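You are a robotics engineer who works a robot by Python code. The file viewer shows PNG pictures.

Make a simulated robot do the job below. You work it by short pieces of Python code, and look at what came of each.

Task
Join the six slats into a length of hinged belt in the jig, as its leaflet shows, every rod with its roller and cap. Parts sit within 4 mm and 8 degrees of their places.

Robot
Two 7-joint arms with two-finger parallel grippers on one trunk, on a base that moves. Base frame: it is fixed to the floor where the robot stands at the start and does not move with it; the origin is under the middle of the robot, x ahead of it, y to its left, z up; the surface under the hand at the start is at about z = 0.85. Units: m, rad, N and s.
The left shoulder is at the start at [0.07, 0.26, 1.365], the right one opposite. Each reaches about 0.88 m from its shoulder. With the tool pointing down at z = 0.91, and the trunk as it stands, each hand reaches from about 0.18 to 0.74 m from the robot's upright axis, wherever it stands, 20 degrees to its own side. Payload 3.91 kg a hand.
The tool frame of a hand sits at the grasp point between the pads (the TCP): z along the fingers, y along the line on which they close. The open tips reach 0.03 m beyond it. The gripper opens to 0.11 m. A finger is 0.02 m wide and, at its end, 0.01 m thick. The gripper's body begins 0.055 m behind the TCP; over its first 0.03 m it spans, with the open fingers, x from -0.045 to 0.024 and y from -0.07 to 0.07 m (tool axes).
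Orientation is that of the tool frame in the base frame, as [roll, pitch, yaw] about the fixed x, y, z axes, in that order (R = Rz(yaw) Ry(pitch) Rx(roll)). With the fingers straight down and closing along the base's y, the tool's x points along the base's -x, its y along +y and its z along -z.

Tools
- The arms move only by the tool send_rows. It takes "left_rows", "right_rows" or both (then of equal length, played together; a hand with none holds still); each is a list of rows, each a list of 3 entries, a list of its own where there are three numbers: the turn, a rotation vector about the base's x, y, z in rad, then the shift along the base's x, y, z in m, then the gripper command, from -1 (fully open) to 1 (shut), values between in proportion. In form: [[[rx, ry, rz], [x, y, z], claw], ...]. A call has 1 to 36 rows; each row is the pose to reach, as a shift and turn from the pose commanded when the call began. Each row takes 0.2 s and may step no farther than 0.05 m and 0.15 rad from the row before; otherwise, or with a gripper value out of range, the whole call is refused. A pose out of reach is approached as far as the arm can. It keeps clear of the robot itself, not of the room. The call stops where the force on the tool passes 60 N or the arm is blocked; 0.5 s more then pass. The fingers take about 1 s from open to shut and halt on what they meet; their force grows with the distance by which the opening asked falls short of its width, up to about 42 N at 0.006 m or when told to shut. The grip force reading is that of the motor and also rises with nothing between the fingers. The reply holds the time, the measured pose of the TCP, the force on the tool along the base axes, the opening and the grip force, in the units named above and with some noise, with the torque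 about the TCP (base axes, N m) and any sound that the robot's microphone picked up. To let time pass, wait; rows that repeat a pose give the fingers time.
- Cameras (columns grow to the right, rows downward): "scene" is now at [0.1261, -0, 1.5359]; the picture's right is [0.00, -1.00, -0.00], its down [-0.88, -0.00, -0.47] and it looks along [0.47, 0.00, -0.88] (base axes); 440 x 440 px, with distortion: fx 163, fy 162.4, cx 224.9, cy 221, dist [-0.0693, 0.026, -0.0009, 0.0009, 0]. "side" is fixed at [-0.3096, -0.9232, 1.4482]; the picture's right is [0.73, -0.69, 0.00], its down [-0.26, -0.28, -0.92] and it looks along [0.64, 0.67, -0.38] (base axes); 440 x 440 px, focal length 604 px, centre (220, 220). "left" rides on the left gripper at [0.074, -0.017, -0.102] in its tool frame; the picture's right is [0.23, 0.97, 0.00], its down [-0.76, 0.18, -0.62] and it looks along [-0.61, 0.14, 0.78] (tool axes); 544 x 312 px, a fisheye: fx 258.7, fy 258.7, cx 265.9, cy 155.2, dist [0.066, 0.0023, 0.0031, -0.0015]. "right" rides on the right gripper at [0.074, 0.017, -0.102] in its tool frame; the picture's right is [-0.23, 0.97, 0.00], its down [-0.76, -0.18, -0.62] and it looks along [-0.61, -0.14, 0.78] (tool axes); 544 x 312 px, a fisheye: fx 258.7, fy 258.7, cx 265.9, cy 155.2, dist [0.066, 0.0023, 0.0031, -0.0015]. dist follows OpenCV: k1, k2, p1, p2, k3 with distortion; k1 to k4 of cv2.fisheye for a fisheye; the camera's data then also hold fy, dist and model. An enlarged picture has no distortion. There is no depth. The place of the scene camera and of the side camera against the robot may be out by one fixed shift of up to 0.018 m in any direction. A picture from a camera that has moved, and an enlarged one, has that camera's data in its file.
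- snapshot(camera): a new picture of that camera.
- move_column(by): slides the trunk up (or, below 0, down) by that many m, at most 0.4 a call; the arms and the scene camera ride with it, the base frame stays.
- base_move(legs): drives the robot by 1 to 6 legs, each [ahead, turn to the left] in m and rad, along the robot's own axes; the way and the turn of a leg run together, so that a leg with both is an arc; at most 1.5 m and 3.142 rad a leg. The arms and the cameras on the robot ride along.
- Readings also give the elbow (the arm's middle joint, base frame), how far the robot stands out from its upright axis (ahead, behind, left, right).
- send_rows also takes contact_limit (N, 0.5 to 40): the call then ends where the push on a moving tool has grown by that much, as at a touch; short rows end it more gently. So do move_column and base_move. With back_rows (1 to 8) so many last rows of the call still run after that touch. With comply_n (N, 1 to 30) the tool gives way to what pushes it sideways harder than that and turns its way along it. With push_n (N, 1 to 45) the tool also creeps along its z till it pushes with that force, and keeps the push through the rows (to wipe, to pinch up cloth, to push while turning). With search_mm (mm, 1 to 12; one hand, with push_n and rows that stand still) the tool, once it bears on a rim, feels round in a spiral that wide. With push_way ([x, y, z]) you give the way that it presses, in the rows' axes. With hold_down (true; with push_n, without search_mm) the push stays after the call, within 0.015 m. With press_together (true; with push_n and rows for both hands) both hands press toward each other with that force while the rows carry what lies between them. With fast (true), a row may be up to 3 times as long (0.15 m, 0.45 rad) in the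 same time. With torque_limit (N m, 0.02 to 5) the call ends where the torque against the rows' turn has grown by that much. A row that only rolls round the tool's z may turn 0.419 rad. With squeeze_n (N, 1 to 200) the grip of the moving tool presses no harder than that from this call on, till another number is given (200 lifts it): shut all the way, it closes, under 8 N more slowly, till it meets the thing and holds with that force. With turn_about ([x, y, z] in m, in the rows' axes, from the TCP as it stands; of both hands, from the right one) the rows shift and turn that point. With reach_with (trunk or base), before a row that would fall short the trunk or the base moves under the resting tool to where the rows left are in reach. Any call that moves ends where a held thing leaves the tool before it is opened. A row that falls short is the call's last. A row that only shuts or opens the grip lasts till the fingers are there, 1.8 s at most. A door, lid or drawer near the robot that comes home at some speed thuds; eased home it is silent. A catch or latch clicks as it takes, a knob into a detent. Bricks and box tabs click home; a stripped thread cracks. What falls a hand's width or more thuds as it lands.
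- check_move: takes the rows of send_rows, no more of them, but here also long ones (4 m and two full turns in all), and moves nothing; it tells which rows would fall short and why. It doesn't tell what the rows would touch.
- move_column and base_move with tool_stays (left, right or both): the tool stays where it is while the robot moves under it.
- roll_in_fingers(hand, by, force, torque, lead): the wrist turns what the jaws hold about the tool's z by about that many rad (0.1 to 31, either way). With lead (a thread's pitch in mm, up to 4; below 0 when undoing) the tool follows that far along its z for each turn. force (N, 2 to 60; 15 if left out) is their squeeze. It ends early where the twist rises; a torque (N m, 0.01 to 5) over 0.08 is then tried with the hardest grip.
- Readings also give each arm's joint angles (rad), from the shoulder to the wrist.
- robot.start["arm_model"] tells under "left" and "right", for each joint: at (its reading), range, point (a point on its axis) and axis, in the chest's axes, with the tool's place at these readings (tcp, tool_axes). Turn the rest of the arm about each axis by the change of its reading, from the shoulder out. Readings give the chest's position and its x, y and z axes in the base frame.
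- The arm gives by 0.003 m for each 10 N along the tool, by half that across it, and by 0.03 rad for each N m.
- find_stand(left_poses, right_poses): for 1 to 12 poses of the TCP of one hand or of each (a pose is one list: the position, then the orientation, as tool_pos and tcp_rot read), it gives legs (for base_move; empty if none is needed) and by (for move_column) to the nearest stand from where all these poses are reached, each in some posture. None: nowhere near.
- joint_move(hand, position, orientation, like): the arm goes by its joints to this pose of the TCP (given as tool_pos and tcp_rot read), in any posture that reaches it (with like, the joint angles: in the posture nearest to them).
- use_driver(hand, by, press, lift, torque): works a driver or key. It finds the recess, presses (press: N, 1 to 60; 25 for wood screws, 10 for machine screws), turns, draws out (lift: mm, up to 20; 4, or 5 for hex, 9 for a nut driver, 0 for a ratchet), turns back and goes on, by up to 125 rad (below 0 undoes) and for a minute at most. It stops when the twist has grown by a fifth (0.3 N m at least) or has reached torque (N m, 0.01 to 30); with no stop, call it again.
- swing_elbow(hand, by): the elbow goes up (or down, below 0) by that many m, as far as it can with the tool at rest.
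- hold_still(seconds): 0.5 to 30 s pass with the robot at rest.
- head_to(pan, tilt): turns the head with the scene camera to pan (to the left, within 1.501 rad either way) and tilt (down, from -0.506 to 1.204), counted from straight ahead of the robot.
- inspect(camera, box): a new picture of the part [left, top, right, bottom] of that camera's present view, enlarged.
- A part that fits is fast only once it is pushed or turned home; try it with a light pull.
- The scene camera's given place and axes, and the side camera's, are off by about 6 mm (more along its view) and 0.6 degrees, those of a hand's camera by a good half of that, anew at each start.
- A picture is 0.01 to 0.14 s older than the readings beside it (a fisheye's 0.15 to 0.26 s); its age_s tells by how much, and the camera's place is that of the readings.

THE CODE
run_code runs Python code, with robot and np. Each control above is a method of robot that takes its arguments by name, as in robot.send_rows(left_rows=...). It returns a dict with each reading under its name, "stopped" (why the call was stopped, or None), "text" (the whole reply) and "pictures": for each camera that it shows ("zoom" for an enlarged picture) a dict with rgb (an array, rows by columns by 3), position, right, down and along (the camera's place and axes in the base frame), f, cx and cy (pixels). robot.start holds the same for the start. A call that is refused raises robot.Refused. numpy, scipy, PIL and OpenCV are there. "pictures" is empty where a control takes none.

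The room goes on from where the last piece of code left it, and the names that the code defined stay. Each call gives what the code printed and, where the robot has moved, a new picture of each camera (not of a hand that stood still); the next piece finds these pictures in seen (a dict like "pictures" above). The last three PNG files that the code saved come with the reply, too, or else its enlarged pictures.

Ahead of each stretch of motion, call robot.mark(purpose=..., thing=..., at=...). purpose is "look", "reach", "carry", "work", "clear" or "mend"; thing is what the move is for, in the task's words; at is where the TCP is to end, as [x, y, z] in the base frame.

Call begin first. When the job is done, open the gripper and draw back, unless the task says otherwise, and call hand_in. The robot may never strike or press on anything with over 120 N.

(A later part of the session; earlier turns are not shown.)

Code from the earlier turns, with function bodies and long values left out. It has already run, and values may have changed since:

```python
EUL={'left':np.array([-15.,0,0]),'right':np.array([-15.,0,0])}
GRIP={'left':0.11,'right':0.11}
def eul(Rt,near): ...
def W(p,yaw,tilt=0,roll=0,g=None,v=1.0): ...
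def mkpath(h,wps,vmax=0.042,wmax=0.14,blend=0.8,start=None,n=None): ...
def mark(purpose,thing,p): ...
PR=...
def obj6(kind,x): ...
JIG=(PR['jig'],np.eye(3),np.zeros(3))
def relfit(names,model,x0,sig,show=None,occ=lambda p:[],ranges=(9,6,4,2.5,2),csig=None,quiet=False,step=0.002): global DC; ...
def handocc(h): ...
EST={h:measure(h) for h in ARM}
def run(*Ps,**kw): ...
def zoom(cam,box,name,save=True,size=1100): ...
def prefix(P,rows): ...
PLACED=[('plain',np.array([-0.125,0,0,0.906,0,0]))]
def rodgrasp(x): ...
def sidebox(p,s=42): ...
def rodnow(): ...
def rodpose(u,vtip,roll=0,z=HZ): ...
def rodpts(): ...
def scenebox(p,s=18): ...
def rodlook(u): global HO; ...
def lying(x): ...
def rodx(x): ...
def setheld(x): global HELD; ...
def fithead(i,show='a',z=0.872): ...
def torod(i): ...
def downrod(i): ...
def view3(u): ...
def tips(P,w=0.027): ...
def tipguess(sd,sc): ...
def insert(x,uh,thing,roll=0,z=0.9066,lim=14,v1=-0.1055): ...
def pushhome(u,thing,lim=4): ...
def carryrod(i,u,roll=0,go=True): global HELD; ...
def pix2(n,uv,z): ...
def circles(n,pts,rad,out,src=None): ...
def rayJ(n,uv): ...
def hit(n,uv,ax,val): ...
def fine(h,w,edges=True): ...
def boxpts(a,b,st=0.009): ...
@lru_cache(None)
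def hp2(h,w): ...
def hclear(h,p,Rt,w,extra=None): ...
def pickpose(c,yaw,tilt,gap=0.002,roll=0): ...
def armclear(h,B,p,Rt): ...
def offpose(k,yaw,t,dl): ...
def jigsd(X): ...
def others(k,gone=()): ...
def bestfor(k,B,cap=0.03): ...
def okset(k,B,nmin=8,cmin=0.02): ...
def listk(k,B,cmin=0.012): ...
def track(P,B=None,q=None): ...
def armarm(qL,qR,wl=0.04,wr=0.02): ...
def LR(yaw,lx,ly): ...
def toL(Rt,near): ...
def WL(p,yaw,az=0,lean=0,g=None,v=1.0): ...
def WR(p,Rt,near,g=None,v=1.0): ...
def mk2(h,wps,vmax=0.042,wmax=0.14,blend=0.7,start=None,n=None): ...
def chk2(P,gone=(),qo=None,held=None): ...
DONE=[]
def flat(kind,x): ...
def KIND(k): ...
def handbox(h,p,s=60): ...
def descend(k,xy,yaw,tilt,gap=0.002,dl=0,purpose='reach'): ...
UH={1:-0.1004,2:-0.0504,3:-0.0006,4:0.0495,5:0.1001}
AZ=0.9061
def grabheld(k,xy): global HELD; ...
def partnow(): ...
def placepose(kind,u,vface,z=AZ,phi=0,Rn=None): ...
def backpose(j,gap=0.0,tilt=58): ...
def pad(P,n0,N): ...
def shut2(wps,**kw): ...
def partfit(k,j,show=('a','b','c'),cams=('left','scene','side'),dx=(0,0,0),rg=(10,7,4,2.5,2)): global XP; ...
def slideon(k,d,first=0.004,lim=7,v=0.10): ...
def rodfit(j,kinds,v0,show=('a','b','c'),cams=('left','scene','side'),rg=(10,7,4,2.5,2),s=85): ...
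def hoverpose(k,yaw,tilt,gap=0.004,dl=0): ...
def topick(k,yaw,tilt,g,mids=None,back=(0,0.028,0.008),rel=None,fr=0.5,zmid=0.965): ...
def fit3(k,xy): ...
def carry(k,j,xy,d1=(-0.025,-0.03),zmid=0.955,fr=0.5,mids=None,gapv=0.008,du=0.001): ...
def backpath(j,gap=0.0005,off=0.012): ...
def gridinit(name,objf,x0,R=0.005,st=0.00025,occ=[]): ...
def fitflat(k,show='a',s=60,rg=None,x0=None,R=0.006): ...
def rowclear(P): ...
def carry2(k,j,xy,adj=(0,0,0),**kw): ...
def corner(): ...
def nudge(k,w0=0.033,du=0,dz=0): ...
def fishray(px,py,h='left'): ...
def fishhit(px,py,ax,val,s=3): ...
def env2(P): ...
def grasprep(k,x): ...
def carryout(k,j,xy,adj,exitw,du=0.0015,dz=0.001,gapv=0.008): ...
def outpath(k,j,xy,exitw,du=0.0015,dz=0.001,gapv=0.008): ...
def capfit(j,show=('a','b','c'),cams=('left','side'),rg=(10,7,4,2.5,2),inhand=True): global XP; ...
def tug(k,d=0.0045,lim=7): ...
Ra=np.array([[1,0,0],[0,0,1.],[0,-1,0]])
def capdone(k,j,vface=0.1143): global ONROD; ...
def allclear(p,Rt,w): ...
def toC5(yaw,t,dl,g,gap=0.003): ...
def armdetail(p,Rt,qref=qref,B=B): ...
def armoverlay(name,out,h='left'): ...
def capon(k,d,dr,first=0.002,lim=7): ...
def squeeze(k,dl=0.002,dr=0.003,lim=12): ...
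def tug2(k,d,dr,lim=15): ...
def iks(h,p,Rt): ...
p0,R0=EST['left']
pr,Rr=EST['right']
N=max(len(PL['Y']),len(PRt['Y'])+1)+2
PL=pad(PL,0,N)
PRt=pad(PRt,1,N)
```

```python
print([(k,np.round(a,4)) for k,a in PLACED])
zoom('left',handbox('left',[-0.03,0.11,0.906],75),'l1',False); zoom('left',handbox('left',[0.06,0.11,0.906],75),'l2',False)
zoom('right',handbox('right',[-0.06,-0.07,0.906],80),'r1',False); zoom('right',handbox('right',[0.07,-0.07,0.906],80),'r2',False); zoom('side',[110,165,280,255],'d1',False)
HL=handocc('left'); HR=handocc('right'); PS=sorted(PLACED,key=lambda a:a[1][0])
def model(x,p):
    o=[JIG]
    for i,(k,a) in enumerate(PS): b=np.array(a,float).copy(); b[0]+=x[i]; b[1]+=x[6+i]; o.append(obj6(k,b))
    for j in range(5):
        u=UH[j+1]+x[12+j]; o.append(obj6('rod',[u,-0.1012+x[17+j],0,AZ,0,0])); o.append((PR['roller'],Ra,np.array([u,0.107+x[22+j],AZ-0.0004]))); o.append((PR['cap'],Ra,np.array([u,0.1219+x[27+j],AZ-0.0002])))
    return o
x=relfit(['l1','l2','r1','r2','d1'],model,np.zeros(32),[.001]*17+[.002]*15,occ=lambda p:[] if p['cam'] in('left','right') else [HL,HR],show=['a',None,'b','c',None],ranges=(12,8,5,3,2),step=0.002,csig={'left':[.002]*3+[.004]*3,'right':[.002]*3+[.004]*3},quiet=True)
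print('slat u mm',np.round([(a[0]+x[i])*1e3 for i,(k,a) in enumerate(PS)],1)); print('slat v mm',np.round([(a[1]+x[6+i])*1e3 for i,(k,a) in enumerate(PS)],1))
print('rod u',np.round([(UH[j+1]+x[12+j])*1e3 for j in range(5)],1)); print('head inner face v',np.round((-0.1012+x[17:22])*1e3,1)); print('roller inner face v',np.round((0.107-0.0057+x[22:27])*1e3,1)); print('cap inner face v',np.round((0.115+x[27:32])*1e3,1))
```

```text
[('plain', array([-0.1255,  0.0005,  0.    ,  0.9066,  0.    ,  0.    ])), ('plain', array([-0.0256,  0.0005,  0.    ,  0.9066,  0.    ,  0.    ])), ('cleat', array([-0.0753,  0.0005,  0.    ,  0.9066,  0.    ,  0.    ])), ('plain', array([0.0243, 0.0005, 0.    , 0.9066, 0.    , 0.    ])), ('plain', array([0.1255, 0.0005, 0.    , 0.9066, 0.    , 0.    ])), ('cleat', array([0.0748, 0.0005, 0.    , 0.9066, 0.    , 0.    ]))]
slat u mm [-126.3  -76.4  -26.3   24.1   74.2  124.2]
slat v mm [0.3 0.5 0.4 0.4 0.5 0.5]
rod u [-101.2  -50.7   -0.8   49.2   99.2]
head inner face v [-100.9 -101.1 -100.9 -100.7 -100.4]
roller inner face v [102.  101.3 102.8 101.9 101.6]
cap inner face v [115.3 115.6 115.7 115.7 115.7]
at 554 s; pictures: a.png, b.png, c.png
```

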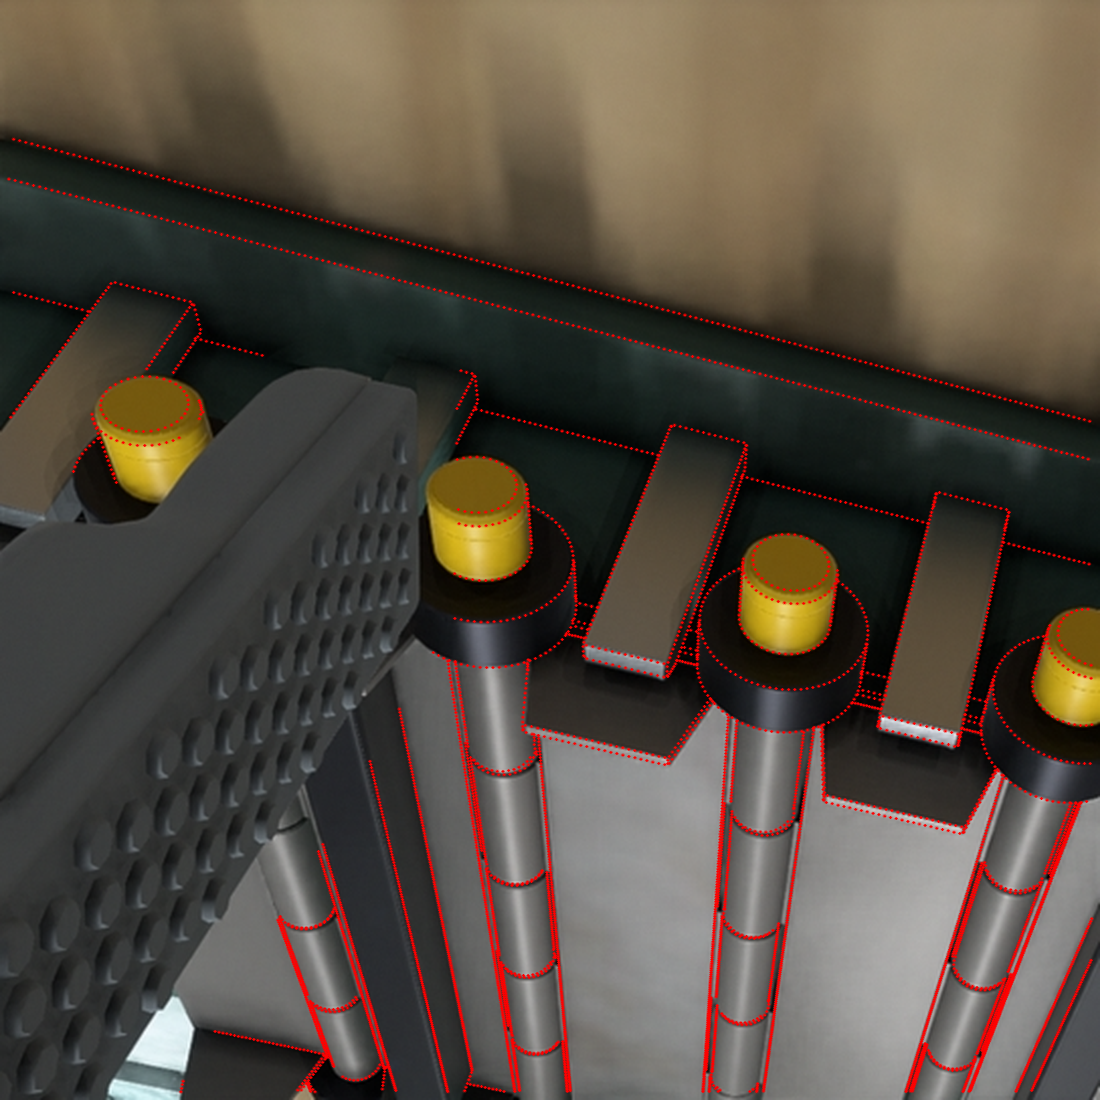

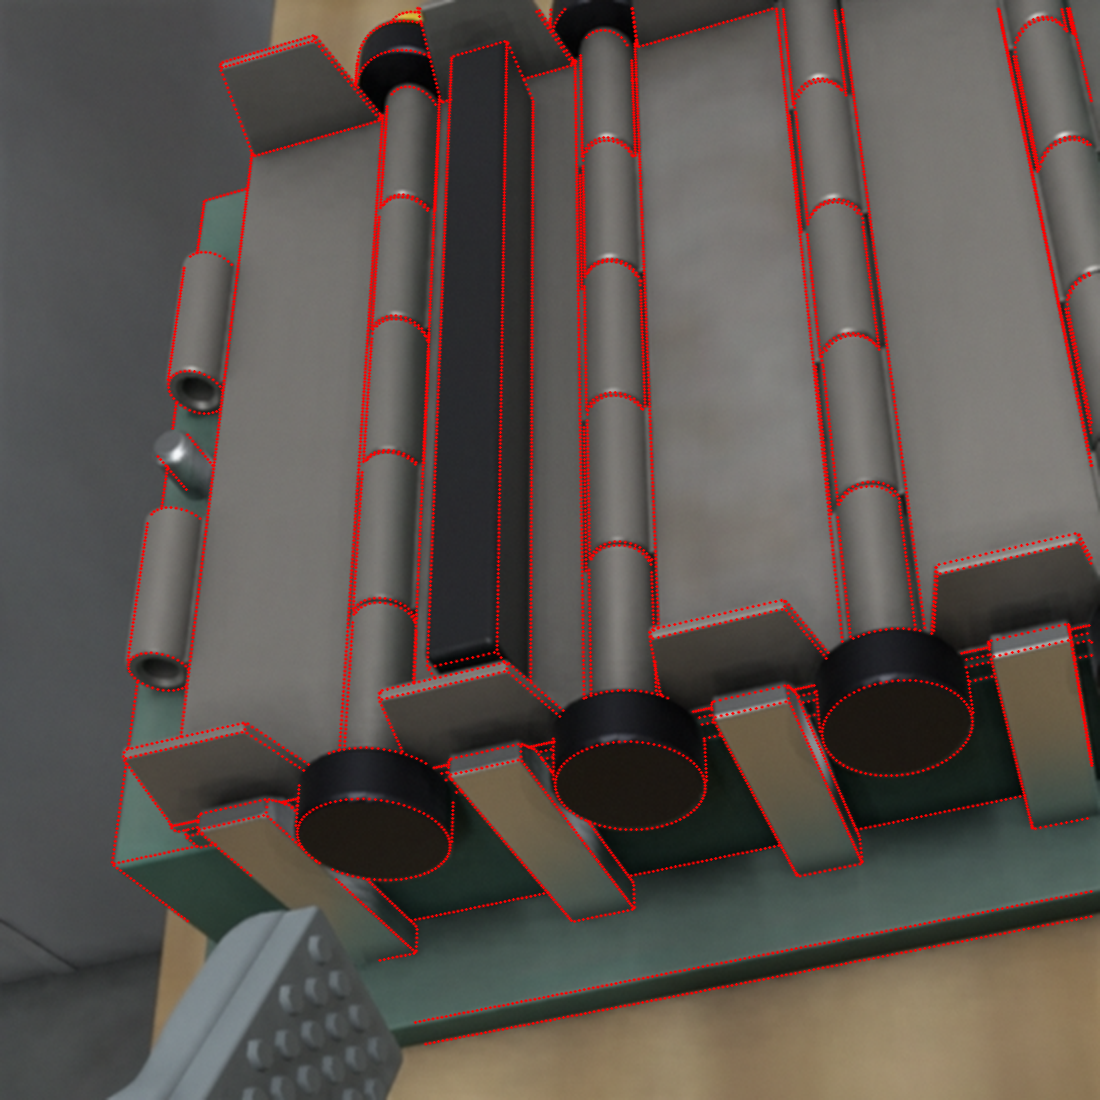

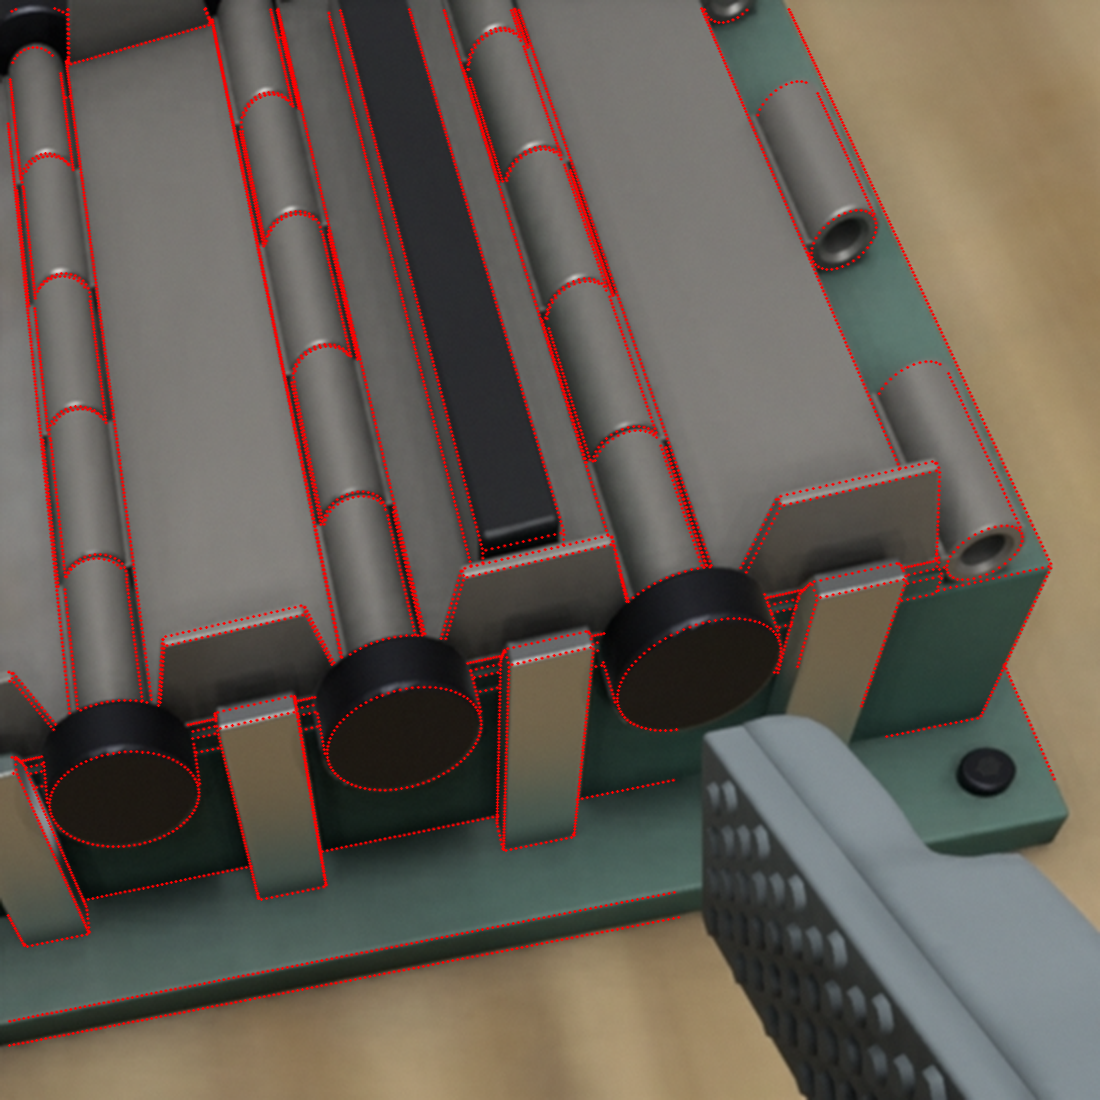

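Request:
hand_in()

```text
Handed in.
```

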